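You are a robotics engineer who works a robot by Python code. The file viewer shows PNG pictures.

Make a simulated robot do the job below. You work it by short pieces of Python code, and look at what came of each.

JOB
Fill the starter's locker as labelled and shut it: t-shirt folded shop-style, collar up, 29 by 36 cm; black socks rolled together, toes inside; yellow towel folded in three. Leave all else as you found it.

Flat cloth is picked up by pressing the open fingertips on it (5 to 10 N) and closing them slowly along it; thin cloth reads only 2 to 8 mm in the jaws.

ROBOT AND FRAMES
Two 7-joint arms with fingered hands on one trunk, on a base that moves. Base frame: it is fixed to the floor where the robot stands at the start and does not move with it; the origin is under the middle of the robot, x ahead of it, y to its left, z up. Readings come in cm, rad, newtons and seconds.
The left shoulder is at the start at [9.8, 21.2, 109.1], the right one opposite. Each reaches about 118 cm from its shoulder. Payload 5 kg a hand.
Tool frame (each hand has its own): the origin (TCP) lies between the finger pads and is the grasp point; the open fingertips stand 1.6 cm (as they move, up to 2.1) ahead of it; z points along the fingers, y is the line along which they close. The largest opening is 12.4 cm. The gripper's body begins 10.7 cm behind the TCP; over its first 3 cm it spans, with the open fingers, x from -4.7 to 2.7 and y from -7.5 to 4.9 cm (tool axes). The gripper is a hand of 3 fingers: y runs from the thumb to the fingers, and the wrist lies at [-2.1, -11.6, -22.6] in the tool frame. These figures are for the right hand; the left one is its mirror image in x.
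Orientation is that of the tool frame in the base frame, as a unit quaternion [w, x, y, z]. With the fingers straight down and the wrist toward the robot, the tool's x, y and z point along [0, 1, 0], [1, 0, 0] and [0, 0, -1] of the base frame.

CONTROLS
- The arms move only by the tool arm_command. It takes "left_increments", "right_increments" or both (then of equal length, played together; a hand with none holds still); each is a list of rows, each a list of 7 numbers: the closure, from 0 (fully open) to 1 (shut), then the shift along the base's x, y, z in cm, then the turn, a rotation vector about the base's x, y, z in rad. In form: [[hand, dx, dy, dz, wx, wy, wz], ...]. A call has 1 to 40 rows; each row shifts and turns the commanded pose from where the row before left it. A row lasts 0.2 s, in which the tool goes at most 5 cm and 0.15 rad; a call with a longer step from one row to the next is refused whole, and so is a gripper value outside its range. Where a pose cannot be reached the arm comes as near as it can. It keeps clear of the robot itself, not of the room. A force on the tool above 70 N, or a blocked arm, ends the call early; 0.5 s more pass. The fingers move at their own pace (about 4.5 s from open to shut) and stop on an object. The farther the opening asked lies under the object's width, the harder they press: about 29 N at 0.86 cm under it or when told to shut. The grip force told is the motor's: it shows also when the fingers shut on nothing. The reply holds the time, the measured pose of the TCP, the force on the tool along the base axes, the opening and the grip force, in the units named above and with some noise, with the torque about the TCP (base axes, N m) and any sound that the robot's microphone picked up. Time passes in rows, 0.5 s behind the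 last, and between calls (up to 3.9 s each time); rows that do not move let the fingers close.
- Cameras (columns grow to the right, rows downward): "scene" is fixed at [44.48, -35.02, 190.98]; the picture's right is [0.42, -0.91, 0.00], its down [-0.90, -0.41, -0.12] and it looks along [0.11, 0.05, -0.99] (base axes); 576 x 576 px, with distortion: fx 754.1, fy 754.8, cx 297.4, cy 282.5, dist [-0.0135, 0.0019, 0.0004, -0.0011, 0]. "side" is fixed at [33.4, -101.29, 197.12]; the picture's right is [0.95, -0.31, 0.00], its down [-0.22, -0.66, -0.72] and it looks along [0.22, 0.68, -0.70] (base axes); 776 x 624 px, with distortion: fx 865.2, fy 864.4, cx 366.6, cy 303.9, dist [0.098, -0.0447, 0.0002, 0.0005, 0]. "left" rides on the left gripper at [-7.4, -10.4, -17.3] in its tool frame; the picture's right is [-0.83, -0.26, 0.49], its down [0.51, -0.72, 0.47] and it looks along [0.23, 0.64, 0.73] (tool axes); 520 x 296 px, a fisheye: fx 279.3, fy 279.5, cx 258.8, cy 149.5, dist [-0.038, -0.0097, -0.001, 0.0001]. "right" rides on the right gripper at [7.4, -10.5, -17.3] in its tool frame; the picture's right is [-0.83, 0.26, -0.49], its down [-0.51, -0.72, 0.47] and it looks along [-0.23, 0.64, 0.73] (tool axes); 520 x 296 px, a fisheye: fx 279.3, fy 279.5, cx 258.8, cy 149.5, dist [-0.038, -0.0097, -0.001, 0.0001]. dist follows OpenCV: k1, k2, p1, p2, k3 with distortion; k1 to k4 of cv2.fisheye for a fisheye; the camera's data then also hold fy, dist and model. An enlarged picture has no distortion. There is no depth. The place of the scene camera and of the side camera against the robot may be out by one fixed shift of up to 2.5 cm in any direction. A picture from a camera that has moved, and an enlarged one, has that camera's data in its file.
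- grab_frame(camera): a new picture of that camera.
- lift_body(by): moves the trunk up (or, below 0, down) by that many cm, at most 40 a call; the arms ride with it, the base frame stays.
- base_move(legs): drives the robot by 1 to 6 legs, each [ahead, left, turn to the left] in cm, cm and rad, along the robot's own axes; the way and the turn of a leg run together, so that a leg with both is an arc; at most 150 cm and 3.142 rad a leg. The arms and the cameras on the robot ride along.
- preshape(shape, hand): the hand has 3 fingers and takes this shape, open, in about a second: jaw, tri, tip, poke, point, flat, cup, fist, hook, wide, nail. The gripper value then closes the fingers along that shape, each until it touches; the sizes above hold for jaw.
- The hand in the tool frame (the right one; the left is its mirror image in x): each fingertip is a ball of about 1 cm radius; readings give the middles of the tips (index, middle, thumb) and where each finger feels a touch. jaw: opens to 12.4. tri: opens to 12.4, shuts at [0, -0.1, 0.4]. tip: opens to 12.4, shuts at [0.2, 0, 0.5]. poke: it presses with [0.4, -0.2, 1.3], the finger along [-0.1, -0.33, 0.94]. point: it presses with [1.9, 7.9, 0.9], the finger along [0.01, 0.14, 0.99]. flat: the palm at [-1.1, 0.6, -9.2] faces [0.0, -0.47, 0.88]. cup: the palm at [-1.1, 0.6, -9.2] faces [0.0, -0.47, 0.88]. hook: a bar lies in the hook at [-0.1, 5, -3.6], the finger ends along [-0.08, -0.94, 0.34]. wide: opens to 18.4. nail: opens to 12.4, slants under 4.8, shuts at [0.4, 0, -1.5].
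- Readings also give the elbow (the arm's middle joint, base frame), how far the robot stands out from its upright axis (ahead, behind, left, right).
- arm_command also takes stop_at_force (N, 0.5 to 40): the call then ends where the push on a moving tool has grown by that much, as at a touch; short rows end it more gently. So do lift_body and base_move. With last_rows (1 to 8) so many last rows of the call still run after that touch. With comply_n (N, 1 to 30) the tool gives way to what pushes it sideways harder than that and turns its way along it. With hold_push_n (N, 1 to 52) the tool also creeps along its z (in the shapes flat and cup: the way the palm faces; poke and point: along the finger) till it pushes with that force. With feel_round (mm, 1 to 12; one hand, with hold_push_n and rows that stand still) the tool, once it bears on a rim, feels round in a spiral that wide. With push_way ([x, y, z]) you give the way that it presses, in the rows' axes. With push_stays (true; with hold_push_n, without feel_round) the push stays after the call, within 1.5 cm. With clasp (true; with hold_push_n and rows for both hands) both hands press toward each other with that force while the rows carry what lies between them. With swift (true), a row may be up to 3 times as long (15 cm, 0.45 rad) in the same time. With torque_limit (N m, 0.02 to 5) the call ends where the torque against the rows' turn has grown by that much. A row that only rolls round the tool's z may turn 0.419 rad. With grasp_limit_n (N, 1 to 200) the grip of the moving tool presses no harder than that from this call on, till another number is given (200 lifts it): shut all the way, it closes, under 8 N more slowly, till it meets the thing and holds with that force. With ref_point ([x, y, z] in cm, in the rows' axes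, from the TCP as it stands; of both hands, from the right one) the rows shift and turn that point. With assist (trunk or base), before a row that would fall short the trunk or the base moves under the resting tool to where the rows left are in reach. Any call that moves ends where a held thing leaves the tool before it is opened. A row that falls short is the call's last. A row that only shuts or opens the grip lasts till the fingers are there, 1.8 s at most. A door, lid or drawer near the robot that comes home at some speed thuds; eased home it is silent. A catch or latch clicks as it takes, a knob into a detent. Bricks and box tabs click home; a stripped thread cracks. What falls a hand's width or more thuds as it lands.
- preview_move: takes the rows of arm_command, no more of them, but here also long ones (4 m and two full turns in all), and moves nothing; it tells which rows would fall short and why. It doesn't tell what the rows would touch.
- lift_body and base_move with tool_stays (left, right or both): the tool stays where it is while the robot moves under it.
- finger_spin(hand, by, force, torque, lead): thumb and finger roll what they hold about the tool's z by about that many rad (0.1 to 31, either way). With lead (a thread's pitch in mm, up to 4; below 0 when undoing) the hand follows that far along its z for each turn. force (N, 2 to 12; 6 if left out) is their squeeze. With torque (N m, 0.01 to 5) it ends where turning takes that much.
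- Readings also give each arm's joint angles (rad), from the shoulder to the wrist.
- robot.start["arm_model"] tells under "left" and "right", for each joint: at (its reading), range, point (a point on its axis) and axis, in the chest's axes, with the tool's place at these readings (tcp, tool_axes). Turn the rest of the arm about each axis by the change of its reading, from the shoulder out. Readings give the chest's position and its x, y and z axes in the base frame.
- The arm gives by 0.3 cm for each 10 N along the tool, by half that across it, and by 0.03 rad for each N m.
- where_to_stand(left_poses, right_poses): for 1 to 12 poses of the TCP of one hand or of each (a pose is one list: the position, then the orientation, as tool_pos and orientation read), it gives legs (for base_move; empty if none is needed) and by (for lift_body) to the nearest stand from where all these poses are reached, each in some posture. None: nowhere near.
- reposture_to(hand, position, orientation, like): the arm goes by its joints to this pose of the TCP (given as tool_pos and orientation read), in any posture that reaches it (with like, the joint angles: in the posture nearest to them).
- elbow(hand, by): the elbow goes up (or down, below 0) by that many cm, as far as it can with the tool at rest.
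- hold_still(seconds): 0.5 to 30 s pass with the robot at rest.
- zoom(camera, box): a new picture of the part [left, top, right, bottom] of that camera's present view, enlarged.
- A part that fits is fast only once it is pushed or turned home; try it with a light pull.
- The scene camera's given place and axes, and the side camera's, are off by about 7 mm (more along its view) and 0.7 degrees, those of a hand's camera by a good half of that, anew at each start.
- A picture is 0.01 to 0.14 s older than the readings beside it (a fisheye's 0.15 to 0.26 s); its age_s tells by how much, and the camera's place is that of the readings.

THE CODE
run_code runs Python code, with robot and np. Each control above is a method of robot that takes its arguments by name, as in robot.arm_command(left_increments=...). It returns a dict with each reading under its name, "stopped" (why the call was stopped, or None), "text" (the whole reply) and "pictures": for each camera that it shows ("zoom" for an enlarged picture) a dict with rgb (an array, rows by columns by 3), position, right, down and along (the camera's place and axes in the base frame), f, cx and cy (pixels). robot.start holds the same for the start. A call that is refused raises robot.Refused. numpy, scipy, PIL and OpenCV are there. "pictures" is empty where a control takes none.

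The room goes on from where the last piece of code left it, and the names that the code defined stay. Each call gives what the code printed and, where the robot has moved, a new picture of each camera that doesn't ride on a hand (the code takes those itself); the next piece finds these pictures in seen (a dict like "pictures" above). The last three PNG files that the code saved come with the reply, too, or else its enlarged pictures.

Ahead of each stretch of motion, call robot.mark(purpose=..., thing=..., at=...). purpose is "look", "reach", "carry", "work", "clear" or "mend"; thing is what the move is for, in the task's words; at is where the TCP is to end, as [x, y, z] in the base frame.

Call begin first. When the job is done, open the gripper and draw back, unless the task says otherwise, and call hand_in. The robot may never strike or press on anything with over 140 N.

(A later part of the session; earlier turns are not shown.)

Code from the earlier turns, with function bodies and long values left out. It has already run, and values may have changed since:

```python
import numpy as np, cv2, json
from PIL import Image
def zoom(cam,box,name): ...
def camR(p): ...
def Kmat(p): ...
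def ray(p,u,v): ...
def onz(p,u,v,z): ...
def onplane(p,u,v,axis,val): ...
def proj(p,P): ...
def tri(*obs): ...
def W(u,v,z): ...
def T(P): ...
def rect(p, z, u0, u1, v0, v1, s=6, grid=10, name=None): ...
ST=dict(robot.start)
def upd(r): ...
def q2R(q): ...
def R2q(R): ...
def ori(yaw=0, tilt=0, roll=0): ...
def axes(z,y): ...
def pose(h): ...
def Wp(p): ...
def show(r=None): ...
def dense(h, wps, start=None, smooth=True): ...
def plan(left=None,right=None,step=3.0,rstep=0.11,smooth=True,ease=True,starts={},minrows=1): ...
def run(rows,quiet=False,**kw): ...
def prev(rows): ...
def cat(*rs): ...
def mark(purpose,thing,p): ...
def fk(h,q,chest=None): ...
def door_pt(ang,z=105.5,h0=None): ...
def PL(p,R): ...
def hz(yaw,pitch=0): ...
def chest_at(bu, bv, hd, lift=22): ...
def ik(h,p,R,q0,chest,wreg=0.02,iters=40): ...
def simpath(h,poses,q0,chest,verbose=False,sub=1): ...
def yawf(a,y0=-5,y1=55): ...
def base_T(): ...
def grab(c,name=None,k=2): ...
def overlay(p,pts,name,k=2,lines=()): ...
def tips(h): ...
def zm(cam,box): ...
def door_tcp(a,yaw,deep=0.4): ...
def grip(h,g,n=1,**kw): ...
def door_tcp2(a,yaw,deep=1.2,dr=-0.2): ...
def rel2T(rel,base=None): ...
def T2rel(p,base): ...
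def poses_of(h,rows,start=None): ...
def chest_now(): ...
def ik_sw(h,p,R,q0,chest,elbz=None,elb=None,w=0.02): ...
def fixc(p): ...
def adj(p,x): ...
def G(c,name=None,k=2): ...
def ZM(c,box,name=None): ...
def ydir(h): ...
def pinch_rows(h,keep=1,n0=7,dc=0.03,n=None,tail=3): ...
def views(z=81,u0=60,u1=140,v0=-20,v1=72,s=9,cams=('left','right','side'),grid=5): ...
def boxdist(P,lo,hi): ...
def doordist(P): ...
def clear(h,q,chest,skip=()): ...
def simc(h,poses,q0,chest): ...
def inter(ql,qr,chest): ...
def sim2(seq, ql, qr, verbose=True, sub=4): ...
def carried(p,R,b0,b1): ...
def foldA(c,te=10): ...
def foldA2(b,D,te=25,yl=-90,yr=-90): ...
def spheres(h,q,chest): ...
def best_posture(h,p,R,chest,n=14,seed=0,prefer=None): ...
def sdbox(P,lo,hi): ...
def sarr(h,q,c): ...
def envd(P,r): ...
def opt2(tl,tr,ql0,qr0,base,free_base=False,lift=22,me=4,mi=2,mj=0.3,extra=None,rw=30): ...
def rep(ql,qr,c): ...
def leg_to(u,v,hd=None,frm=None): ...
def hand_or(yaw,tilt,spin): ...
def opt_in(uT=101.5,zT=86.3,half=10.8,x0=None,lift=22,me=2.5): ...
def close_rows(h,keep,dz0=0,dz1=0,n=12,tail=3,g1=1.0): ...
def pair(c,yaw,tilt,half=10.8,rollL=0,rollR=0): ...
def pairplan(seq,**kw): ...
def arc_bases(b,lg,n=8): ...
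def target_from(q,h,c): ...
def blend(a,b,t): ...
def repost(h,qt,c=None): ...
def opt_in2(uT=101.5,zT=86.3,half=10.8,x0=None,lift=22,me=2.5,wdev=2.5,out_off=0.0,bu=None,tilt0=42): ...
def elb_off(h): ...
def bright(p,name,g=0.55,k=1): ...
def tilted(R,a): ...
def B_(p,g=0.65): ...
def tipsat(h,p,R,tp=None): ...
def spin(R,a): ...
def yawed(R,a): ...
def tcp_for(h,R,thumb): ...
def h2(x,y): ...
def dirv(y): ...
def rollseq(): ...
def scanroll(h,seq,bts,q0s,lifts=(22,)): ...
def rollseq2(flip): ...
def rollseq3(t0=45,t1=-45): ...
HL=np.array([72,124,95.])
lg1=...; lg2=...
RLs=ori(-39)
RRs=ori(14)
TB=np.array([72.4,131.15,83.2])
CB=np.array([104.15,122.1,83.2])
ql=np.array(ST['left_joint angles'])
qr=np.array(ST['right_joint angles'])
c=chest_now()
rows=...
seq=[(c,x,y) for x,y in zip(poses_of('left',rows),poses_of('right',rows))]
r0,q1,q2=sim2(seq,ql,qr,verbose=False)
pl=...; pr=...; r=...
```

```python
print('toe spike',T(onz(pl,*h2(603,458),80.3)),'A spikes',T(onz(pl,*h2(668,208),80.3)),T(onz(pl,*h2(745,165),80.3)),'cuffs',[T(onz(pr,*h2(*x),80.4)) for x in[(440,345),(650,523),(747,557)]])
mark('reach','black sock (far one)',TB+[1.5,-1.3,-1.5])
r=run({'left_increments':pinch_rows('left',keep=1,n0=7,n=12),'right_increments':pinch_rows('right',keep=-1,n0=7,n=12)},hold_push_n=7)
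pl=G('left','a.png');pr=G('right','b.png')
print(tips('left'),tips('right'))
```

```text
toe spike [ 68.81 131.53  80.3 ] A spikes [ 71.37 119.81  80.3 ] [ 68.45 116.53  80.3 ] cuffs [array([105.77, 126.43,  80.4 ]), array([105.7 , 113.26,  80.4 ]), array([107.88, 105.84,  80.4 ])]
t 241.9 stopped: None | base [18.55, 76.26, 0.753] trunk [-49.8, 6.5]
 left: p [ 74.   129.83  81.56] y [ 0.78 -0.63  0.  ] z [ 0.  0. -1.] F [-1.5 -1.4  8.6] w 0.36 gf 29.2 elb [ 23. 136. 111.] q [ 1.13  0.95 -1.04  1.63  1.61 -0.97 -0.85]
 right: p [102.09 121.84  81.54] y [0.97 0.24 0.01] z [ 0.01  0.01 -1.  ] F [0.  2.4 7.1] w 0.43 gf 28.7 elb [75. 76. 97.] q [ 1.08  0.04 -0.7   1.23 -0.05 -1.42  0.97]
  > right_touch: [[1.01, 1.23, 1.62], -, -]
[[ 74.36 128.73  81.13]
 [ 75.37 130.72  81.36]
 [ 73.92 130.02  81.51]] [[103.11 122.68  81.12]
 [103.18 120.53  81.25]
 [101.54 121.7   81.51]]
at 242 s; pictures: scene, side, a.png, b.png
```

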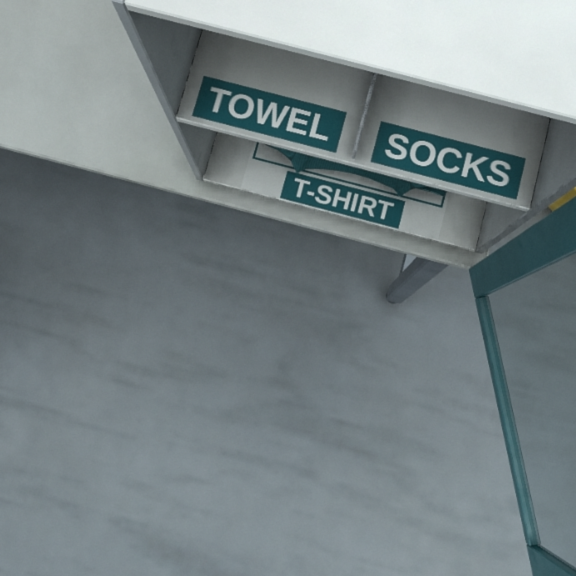

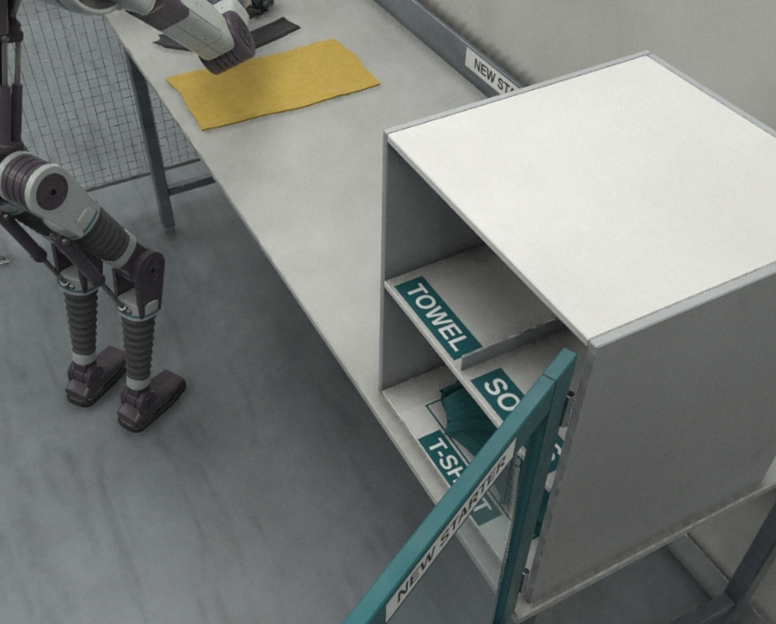

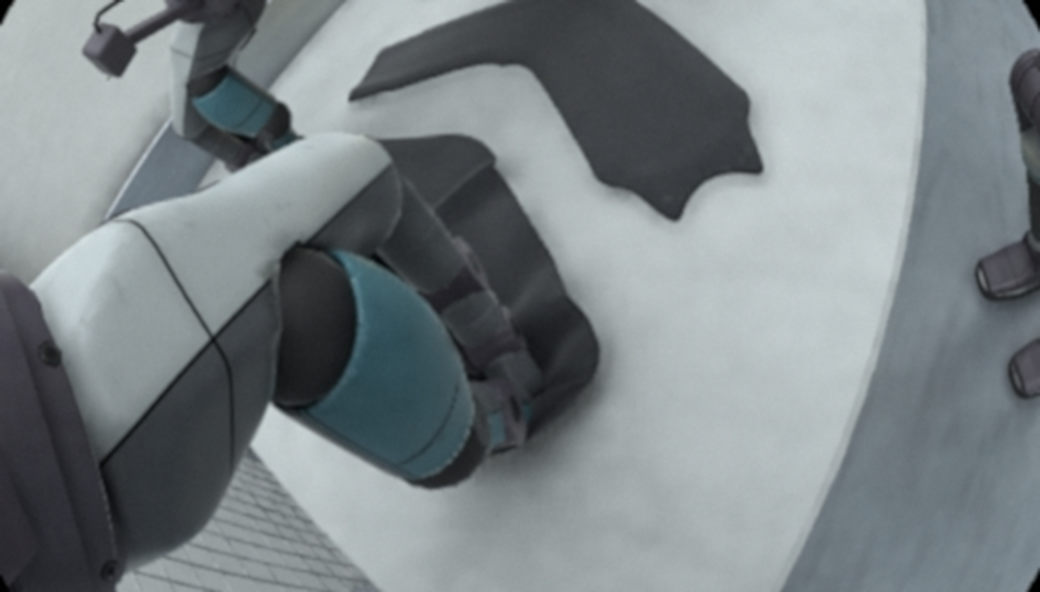

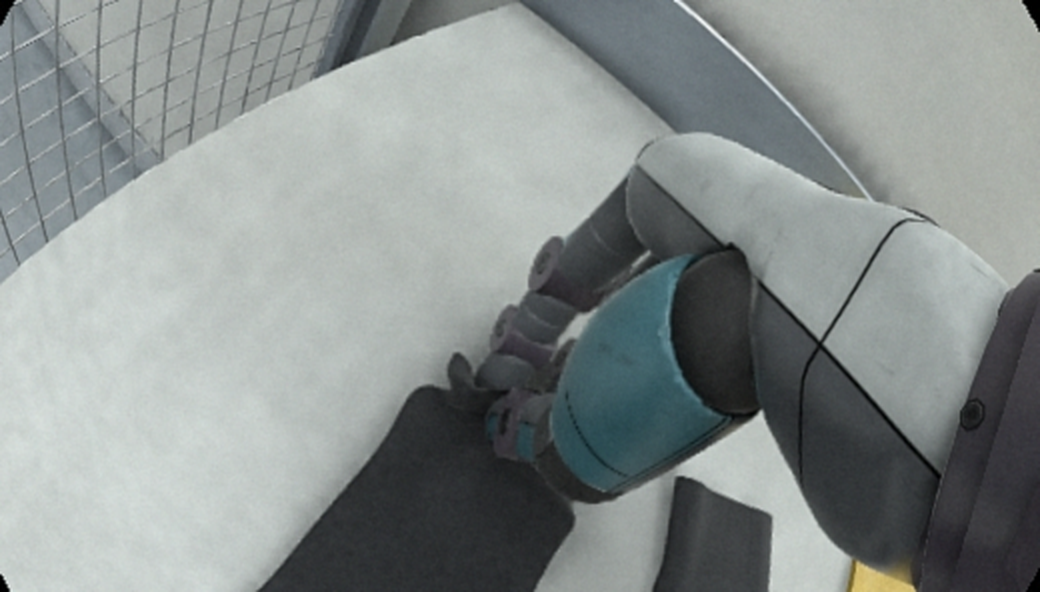

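```python
pL,RL=pose('left');pR,RR=pose('right')
L2=pL+[-0.4,-15.0,0];R2=pR+[0.1,-13.2,0]
mark('carry','black sock onto its pair',L2+[0,0,1])
rows=plan(left=[(pL+[0.2,-0.3,3],RLs,1),(pL+[0.3,-4,9],RLs,1),(L2+[0.3,0,10],RLs,1)],right=[(pR+[-0.2,-0.1,3],RRs,1),(pR+[-0.2,-3.5,9],RRs,1),(R2+[-0.3,0,10],RRs,1)],step=2.2)
r=run(rows)
pl=G('left','a.png');pr=G('right','b.png');zs=ZM('side',[120,0,320,110],'c.png')
```

```text
t 243.5 stopped: stopped in row 4 (left hand): the held thing left the tool; the commanded pose is now the measured one | base [18.55, 76.26, 0.753] trunk [-49.8, 6.5]
 left: p [ 74.31 128.95  86.29] y [ 0.78 -0.63 -0.  ] z [ 0.  0. -1.] F [ 0.  -0.3 -0.2] w 0.16 gf 23.7 elb [ 22. 136. 112.] q [ 1.17  0.97 -1.02  1.7   1.59 -1.02 -0.76]
 right: p [101.97 121.06  86.14] y [ 0.97  0.24 -0.  ] z [-0.   -0.01 -1.  ] F [ 0.6  0.4 -0.2] w 0.34 gf 28.9 elb [76. 76. 98.] q [ 1.1   0.05 -0.68  1.31 -0.04 -1.52  0.93]
  > stopped in row 4 (left hand): the held thing left the tool; the commanded pose is now the measured one
at 244 s; pictures: scene, side, a.png, b.png, c.png
```

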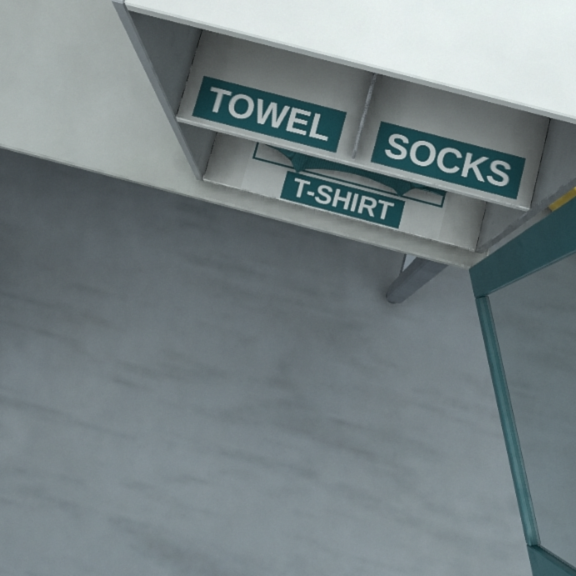

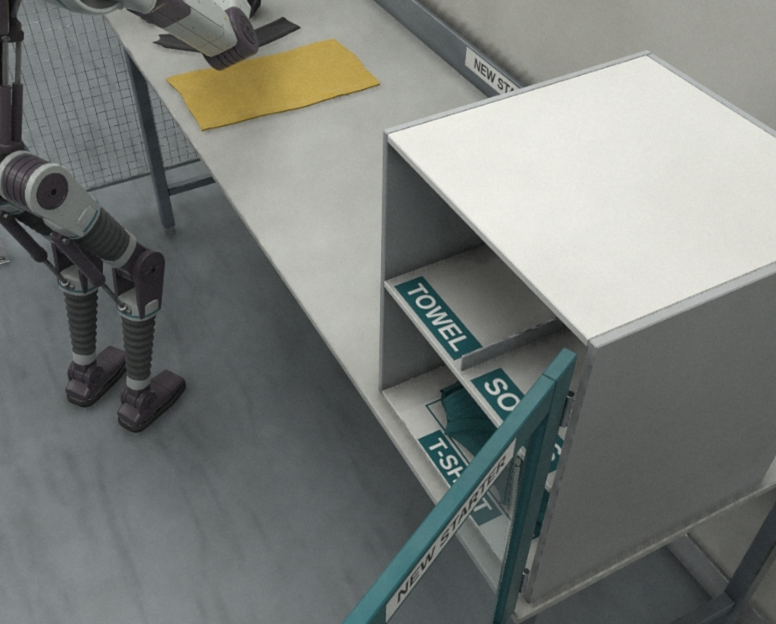

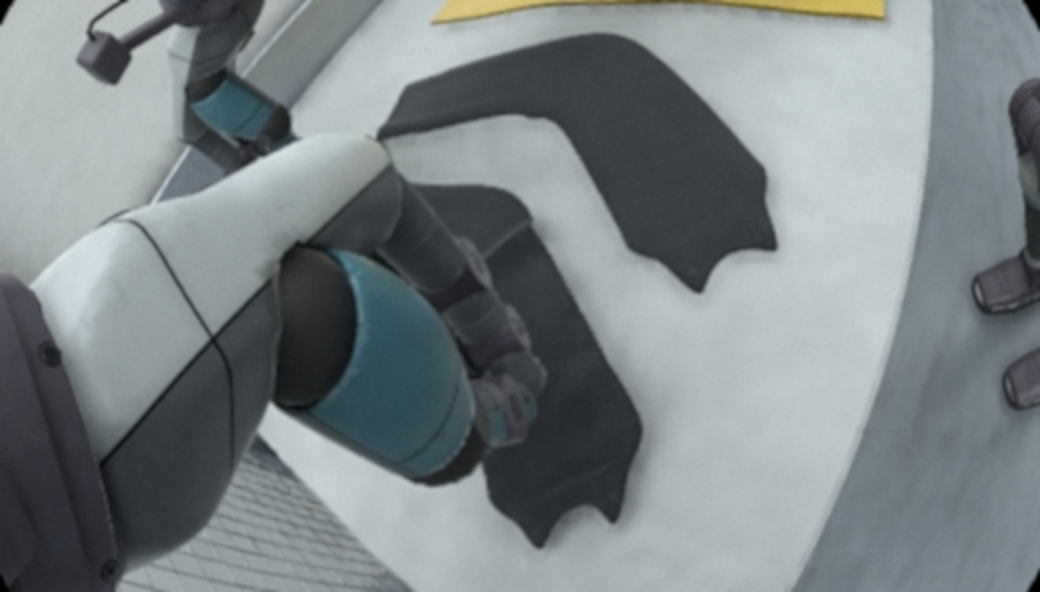

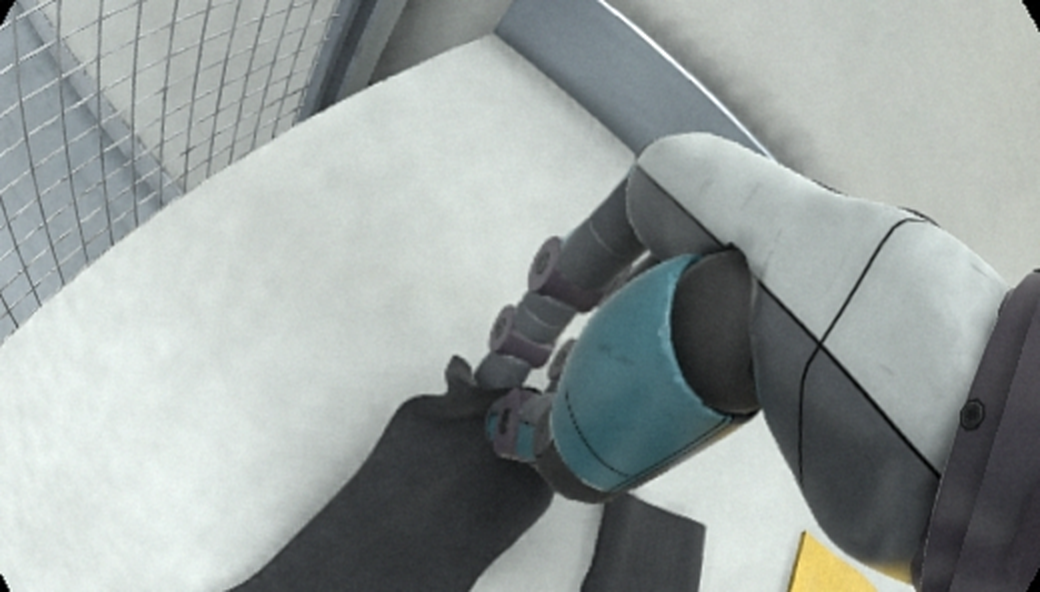

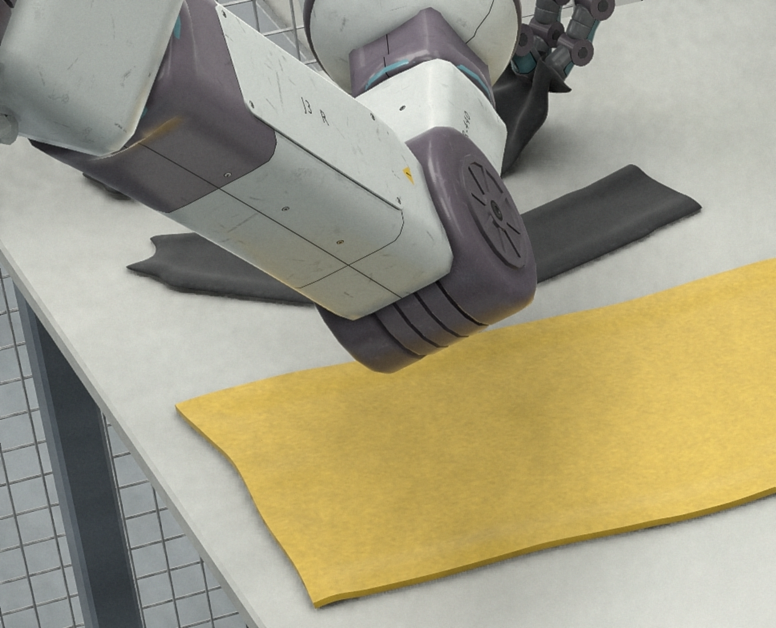

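```python
rect(pl,80.4,60,100,105,142,s=18,grid=2,name='a.png')
print([T(onz(pl,*h2(*x),80.3)) for x in[(541,546),(614,521),(641,428),(490,500),(528,220)]])
z=ZM('right',[170,130,330,290]);bright(z,'b.png',0.6)
z=ZM('left',[210,90,400,280]);bright(z,'c.png',0.6)
```

```text
[array([ 72.76, 134.27,  80.3 ]), array([ 70.18, 131.56,  80.3 ]), array([ 71.15, 127.23,  80.3 ]), array([ 76.52, 133.7 ,  80.3 ]), array([ 83.76, 118.36,  80.3 ])]
at 244 s; pictures: a.png, b.png, c.png
```

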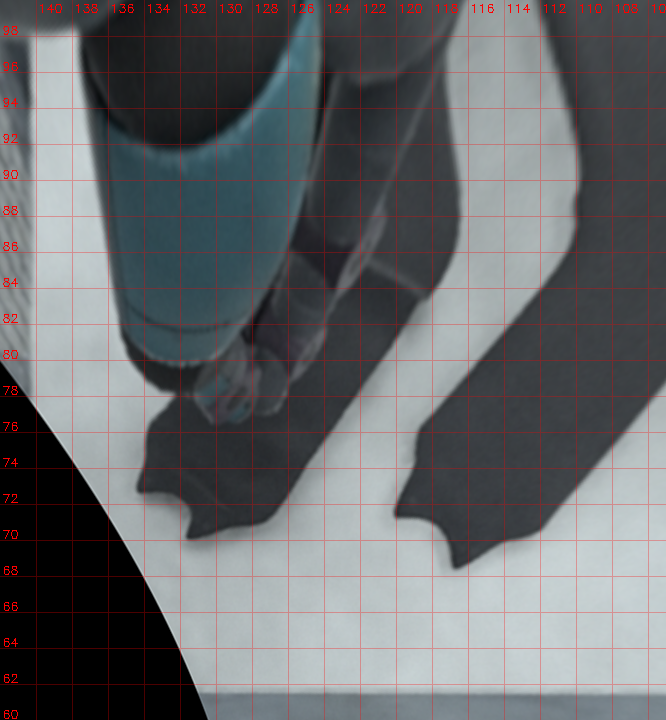

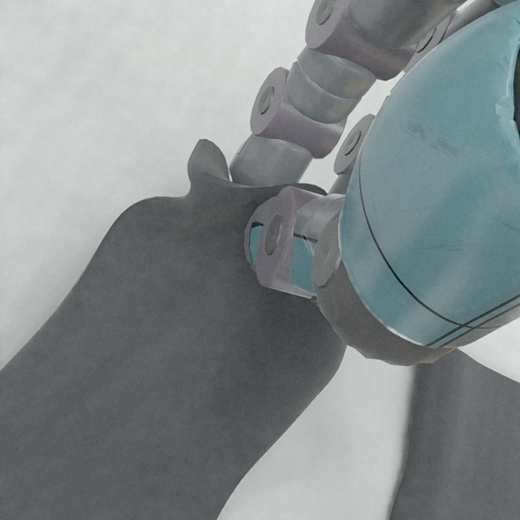

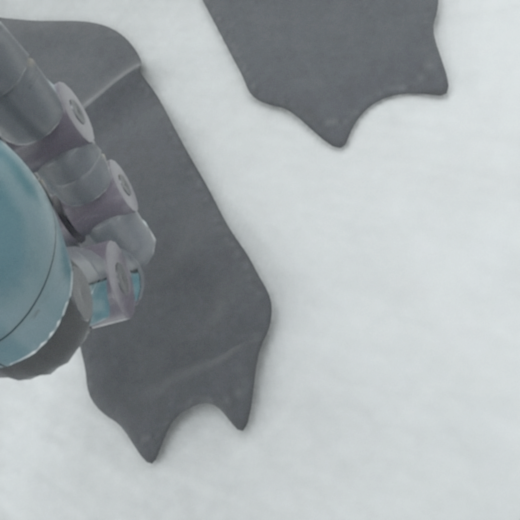

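```python
RLs=ori(-42)
TB2=np.array([75.55,128.7,83.0])
mark('mend','black sock (toe slipped out)',TB2)
r=run(plan(left=[(TB2+[-0.4,0.1,2.2],RLs,0.6),(TB2,RLs,0.5)],step=1.0,minrows=9),quiet=True)
print(tips('left'),ST['left_grip_width'])
r=run({'left_increments':pinch_rows('left',keep=1,n0=7,n=16)},hold_push_n=7)
pl=G('left','a.png');z=ZM('left',[190,110,350,270]);bright(z,'c.png',0.6)
print(tips('left'))
```

```text
[[ 77.71 125.54  82.5 ]
 [ 79.5  127.35  82.48]
 [ 72.64 131.35  82.75]] 5.42
t 251.6 stopped: None | base [18.55, 76.26, 0.753] trunk [-49.8, 6.5]
 left: p [ 77.86 126.61  81.66] y [ 0.74 -0.67  0.01] z [ 0.01  0.   -1.  ] F [0.9 0.9 6.9] w 0.93 gf 29.7 elb [ 27. 135. 109.] q [ 1.15  0.86 -1.04  1.6   1.56 -1.01 -0.83]
 right: p [101.95 121.04  86.21] y [ 0.97  0.24 -0.  ] z [-0.   -0.01 -1.  ] F [ 0.7  0.3 -0.4] w 0.34 gf 28.9 elb [76. 76. 98.] q [ 1.1   0.05 -0.68  1.31 -0.04 -1.52  0.93]
[[ 78.25 124.91  81.24]
 [ 79.65 126.99  81.3 ]
 [ 77.35 126.8   81.62]]
at 252 s; pictures: scene, side, a.png, c.png
```

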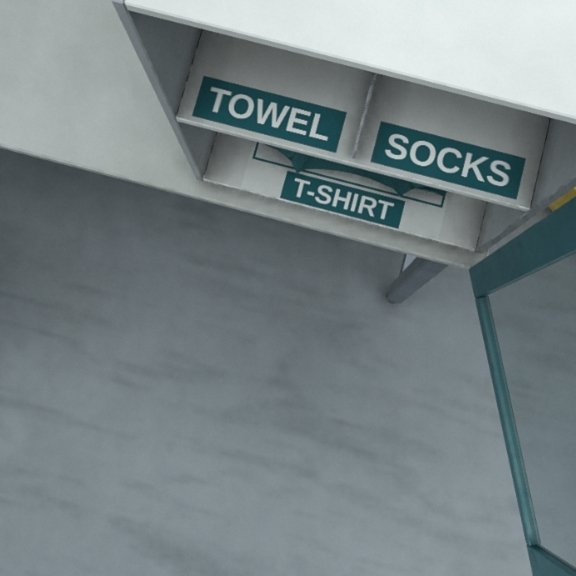

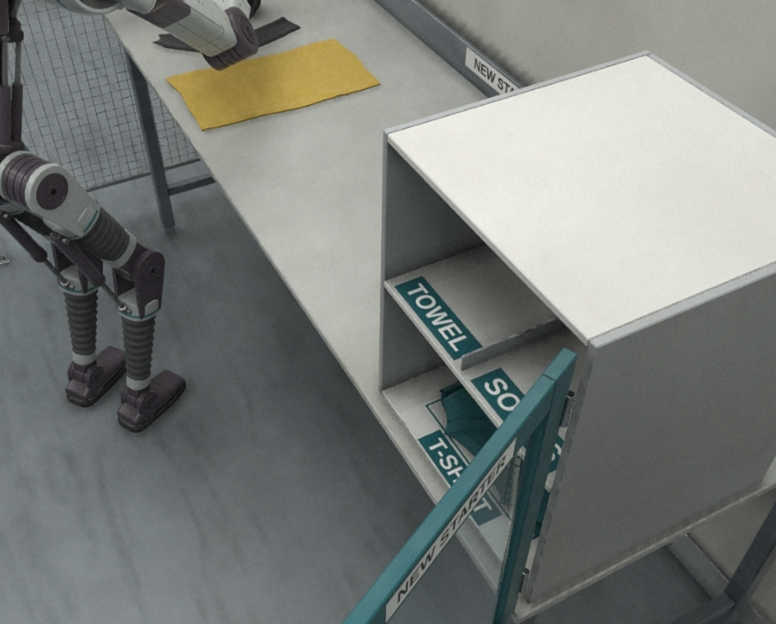

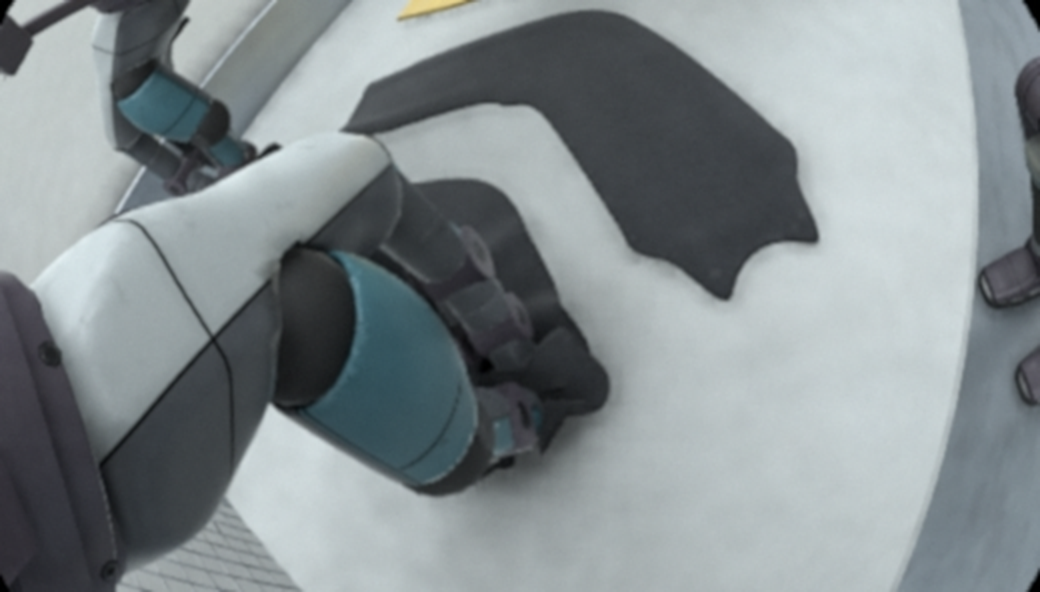

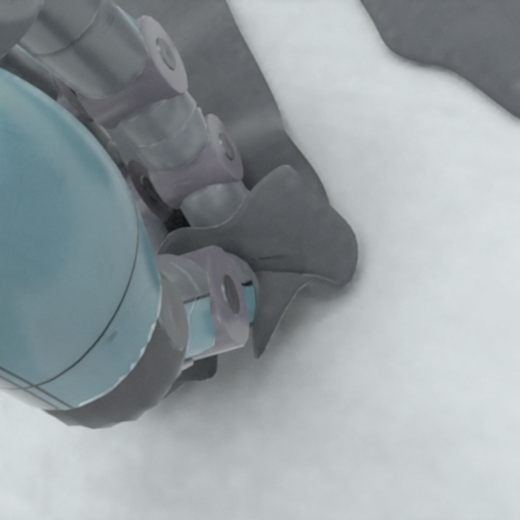

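```python
pL,RL=pose('left');pR,RR=pose('right')
L2=np.array([76.4,112.1,82.6]);R2=np.array([102.2,108.6,82.6])
mark('carry','black sock onto its pair',L2)
rows=plan(left=[(pL+[0,-0.3,3.5],RLs,1),(pL+[-0.3,-4,9],RLs,1),(L2+[0.4,0,8.5],RLs,1)],right=[(pR+[0,0,1],RRs,1),(pR+[0,-3.3,4.5],RRs,1),(R2+[-0.4,0,8.5],RRs,1)],step=2.0)
r=run(rows)
pl=G('left','a.png');pr=G('right','b.png');zs=ZM('side',[120,0,320,110],'c.png')
```

```text
t 255.3 stopped: None | base [18.55, 76.26, 0.753] trunk [-49.8, 6.5]
 left: p [ 76.71 112.19  90.7 ] y [ 0.74 -0.67 -0.01] z [-0.01 -0.   -1.  ] F [ 0.2 -0.3 -0.2] w 0.92 gf 28.8 elb [ 28. 135. 110.] q [ 1.21  0.85 -1.07  1.96  1.37 -1.08 -0.39]
 right: p [101.83 108.68  91.03] y [ 0.97  0.24 -0.  ] z [-0.  0. -1.] F [ 0.3  0.7 -0.4] w 0.33 gf 28.4 elb [79. 65. 96.] q [ 1.01  0.28 -0.64  1.69  0.09 -1.68  0.92]
at 256 s; pictures: scene, side, a.png, b.png, c.png
```

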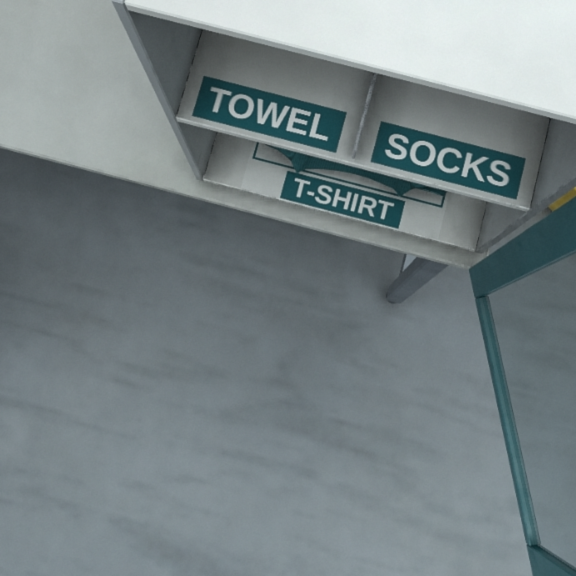

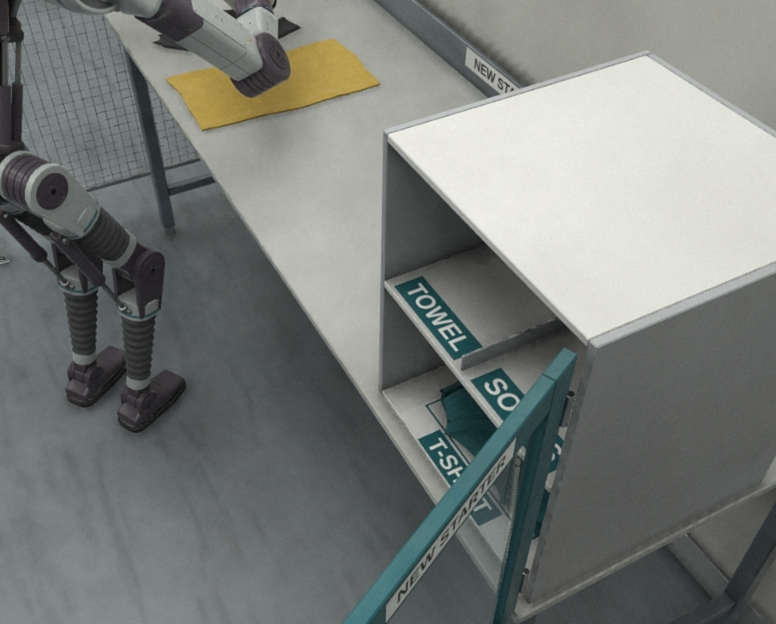

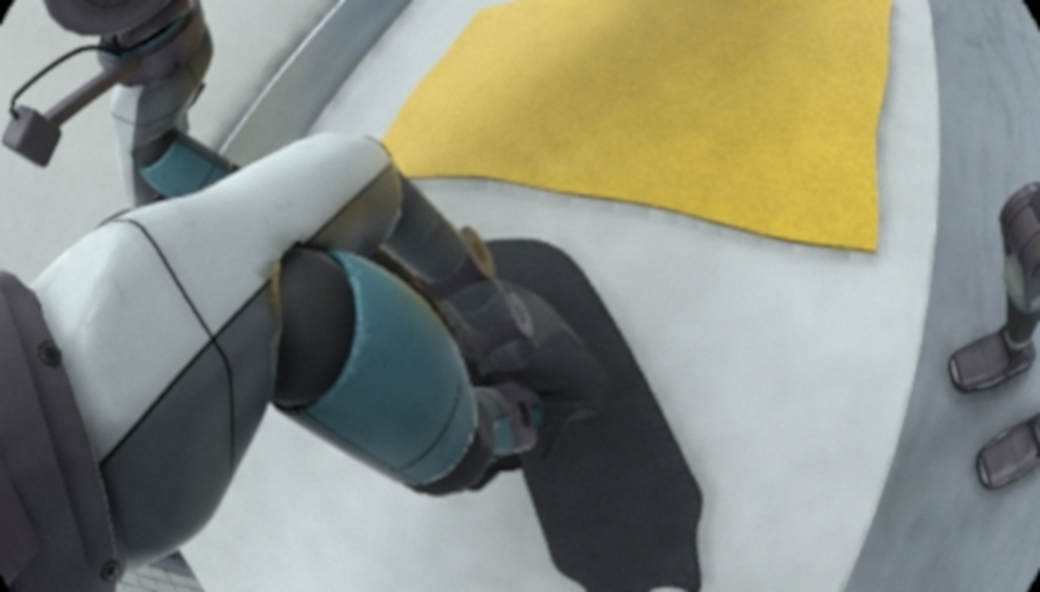

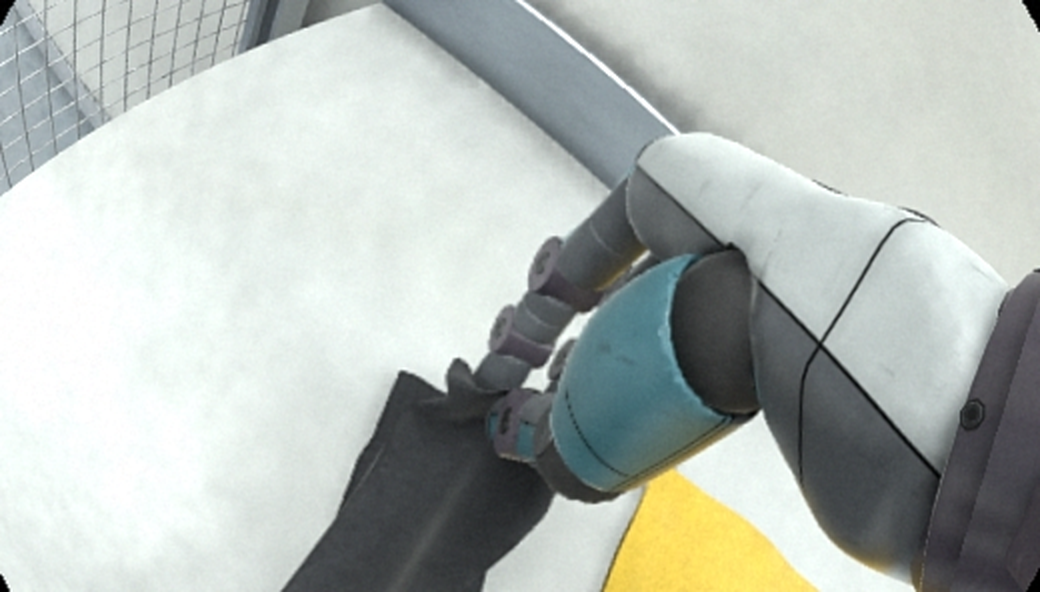

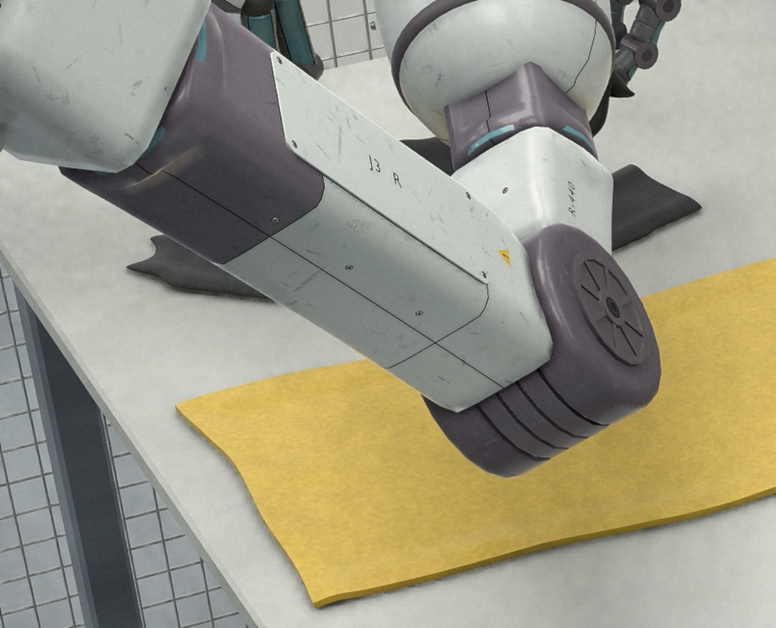

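```python
z=ZM('left',[200,100,380,280]);bright(z,'a.png',0.45)
z=ZM('right',[120,140,300,296]);bright(z,'b.png',0.45)
z=ZM('side',[150,0,290,80]);bright(z,'c.png',0.6)
print(T(z['position']),T(pl['position']),T(pr['position']))
```

```text
[  16.   -106.25  197.12] [ 63.84 114.08 108.45] [ 89.97 113.23 108.42]
at 256 s; pictures: a.png, b.png, c.png
```

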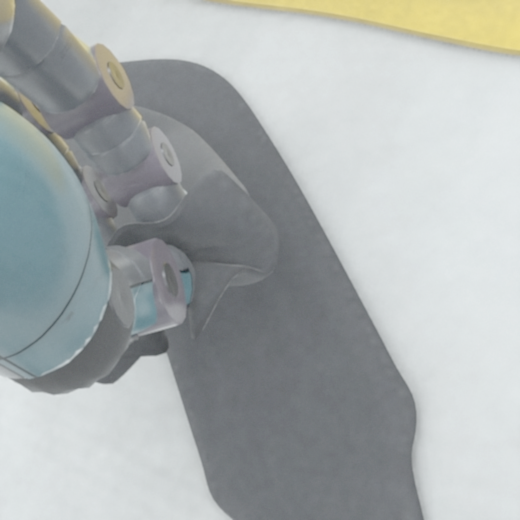

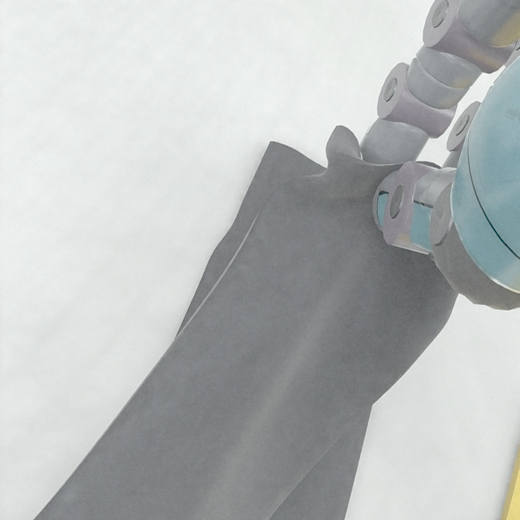

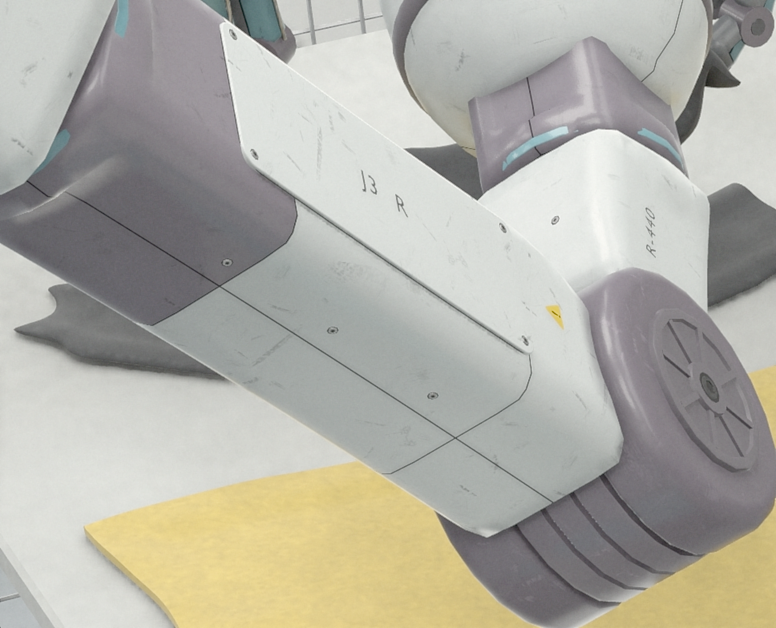

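```python
za=ZM('left',[200,100,380,280]);zb=ZM('right',[120,140,300,296]);zc=ZM('side',[150,0,290,80])
for z in(81,83,85,87,89):
    print(z,'L outer',T(onz(za,140,106,z)).round(1),T(onz(za,190,130,z)).round(1),'R inner',T(onz(zb,35,518,z)).round(1),'R outer',T(onz(zb,268,518,z)).round(1),'side top',T(onz(zc,462,146,z)).round(1))
Image.fromarray(np.zeros((4,4,3),np.uint8)).save('a.png')
```

```text
81 L outer [ 88.6 103.6  81. ] [ 84.7 104.3  81. ] R inner [ 90. 111.  81.] R outer [ 93.8 104.5  81. ] side top [ 95.6 125.   81. ]
83 L outer [ 86.8 104.4  83. ] [ 83.2 105.   83. ] R inner [ 90.  111.1  83. ] R outer [ 93.6 105.1  83. ] side top [ 94.3 121.   83. ]
85 L outer [ 85.  105.2  85. ] [ 81.7 105.7  85. ] R inner [ 90.  111.3  85. ] R outer [ 93.3 105.7  85. ] side top [ 92.9 117.   85. ]
87 L outer [ 83.2 105.9  87. ] [ 80.2 106.4  87. ] R inner [ 90.  111.5  87. ] R outer [ 93.  106.4  87. ] side top [ 91.5 113.   87. ]
89 L outer [ 81.4 106.7  89. ] [ 78.6 107.1  89. ] R inner [ 90.  111.6  89. ] R outer [ 92.7 107.   89. ] side top [ 90.2 109.   89. ]
at 256 s; pictures: none, as the robot has not moved
```

```python
pL,RL=pose('left');pR,RR=pose('right')
def lay(P,du): return [(P+[du,-3.6,9.0],None,1),(P+[du,-3.2,6.5],None,1),(P+[du*0.5,-1.2,3.2],None,1),(P+[0,0,0.3],None,1)]
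wl=[(p,RLs,g) for p,_,g in lay(L2,0.3)];wr=[(p,RRs,g) for p,_,g in lay(R2,-0.3)]
r=run(plan(left=wl,right=wr,step=1.3))
pl=G('left','a.png');pr=G('right','b.png')
```

```text
t 258.5 stopped: None | base [18.55, 76.26, 0.753] trunk [-49.8, 6.5]
 left: p [ 76.42 112.02  82.84] y [ 0.75 -0.67 -0.  ] z [-0. -0. -1.] F [-0.1 -0.5 -0.2] w 0.92 gf 28.9 elb [ 27. 134. 108.] q [ 1.12  0.83 -1.11  1.9   1.3  -0.97 -0.45]
 right: p [102.25 108.53  82.91] y [0.97 0.24 0.01] z [ 0.01  0.   -1.  ] F [ 0.3  0.7 -0.1] w 0.33 gf 29.2 elb [77. 63. 94.] q [ 0.94  0.28 -0.66  1.6   0.04 -1.53  0.94]
at 259 s; pictures: scene, side, a.png, b.png
```

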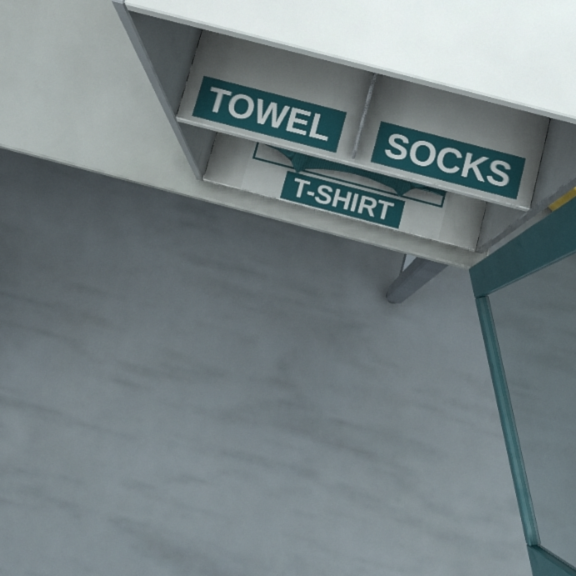

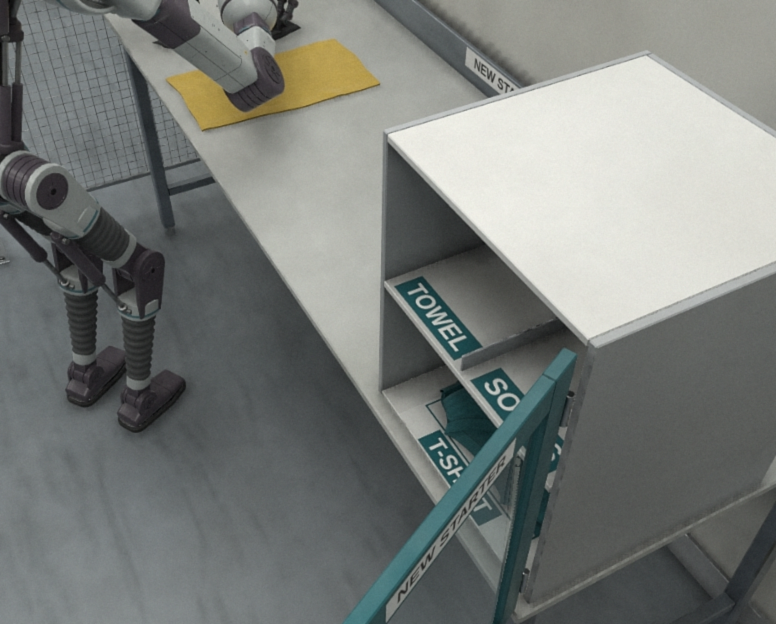

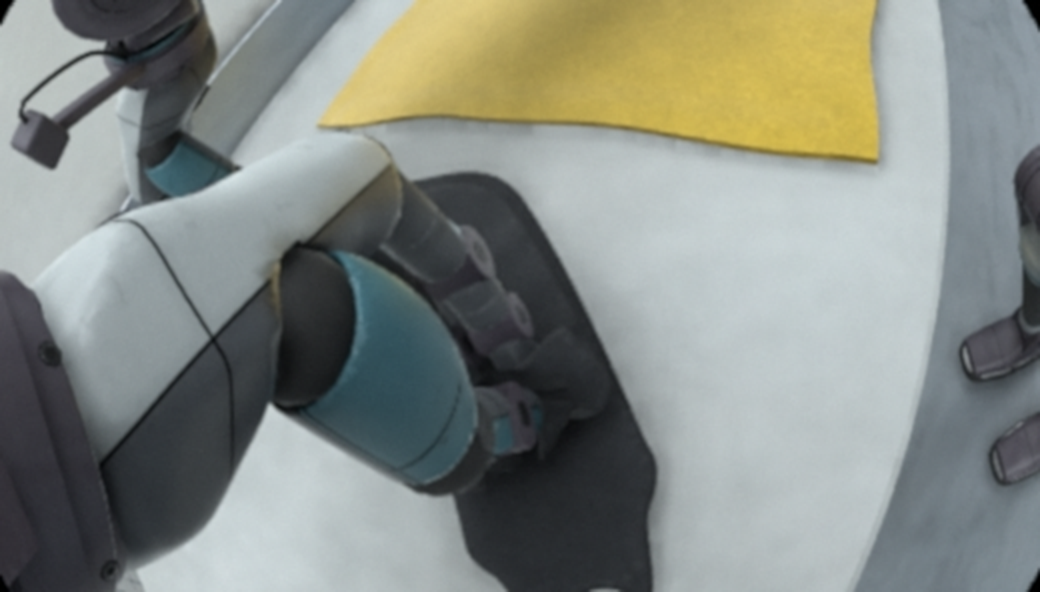

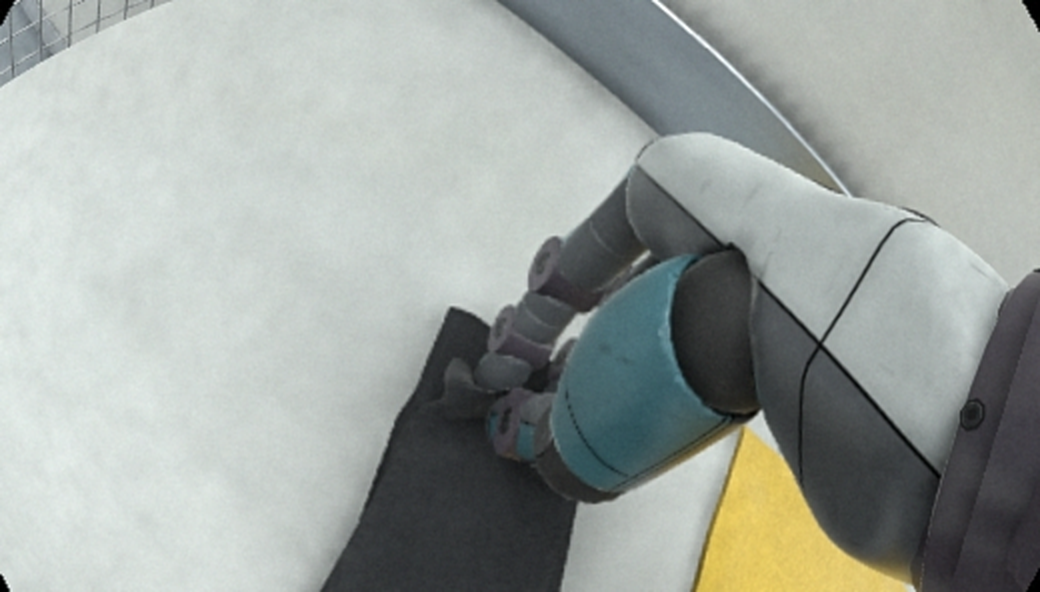

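```python
mark('clear','black sock',L2+[-2.5,2.3,0])
r=run({'left_increments':close_rows('left',1,dz0=-0.35,n=12,tail=0,g1=0.45),'right_increments':close_rows('right',-1,dz0=-0.35,n=12,tail=0,g1=0.58)})
z=ZM('left',[180,100,380,296]);bright(z,'a.png',0.45)
z=ZM('right',[150,110,330,296]);bright(z,'b.png',0.45)
print(tips('left'),tips('right'))
```

```text
t 262.1 stopped: None | base [18.55, 76.26, 0.753] trunk [-49.8, 6.5]
 left: p [ 73.99 114.27  82.47] y [ 0.75 -0.67 -0.  ] z [-0. -0. -1.] F [ 0.1 -0.4  0. ] w 5.28 gf 0.0 elb [ 24. 135. 108.] q [ 1.09  0.9  -1.1   1.91  1.34 -0.95 -0.5 ]
 right: p [104.71 109.2   82.53] y [0.97 0.24 0.  ] z [ 0.  0. -1.] F [0.3 0.7 0. ] w 5.13 gf 0.1 elb [78. 64. 95.] q [ 0.97  0.27 -0.66  1.53  0.06 -1.49  0.93]
[[ 76.19 111.09  81.95]
 [ 77.98 112.86  81.95]
 [ 71.06 116.89  82.06]] [[108.04 110.99  82.04]
 [108.55 108.59  82.06]
 [101.1  108.34  82.26]]
at 262 s; pictures: scene, side, a.png, b.png
```

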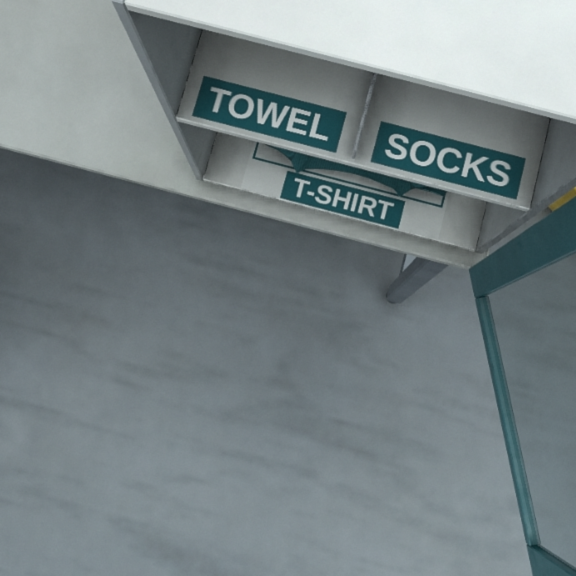

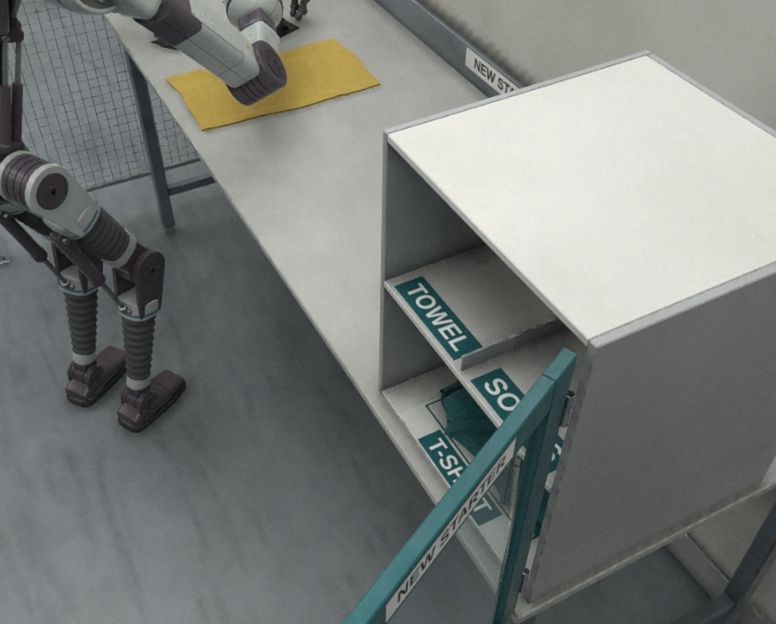

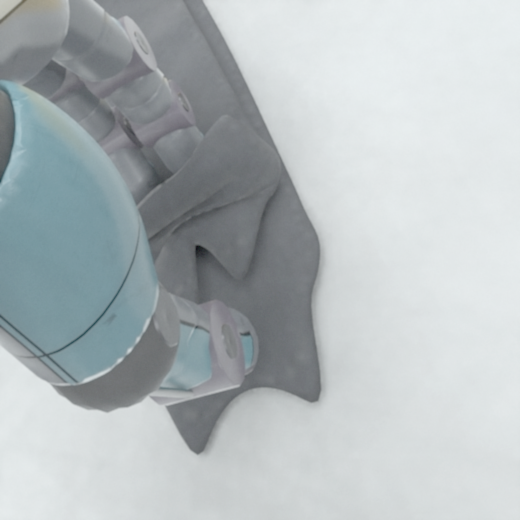

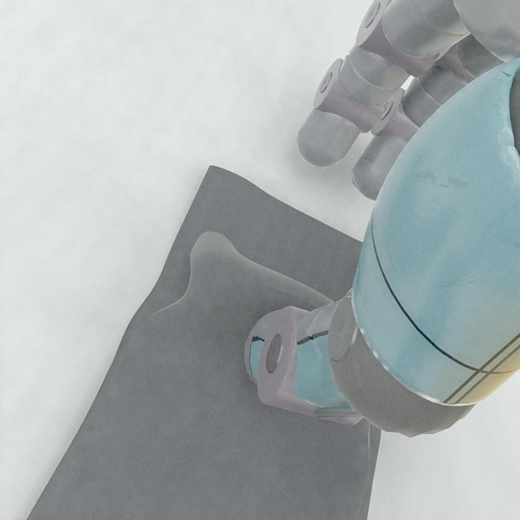

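```python
z=ZM('side',[255,0,335,60]);bright(z,'a.png',0.5)
z=ZM('right',[195,165,285,255]);im=np.clip((z['rgb'].astype(float)-30)*3.5,0,255).astype(np.uint8);Image.fromarray(im).resize((780,780)).save('b.png')
z=ZM('left',[220,125,310,215]);im=np.clip((z['rgb'].astype(float)-30)*3.5,0,255).astype(np.uint8);Image.fromarray(im).resize((780,780)).save('c.png')
```

```text
at 262 s; pictures: a.png, b.png, c.png
```

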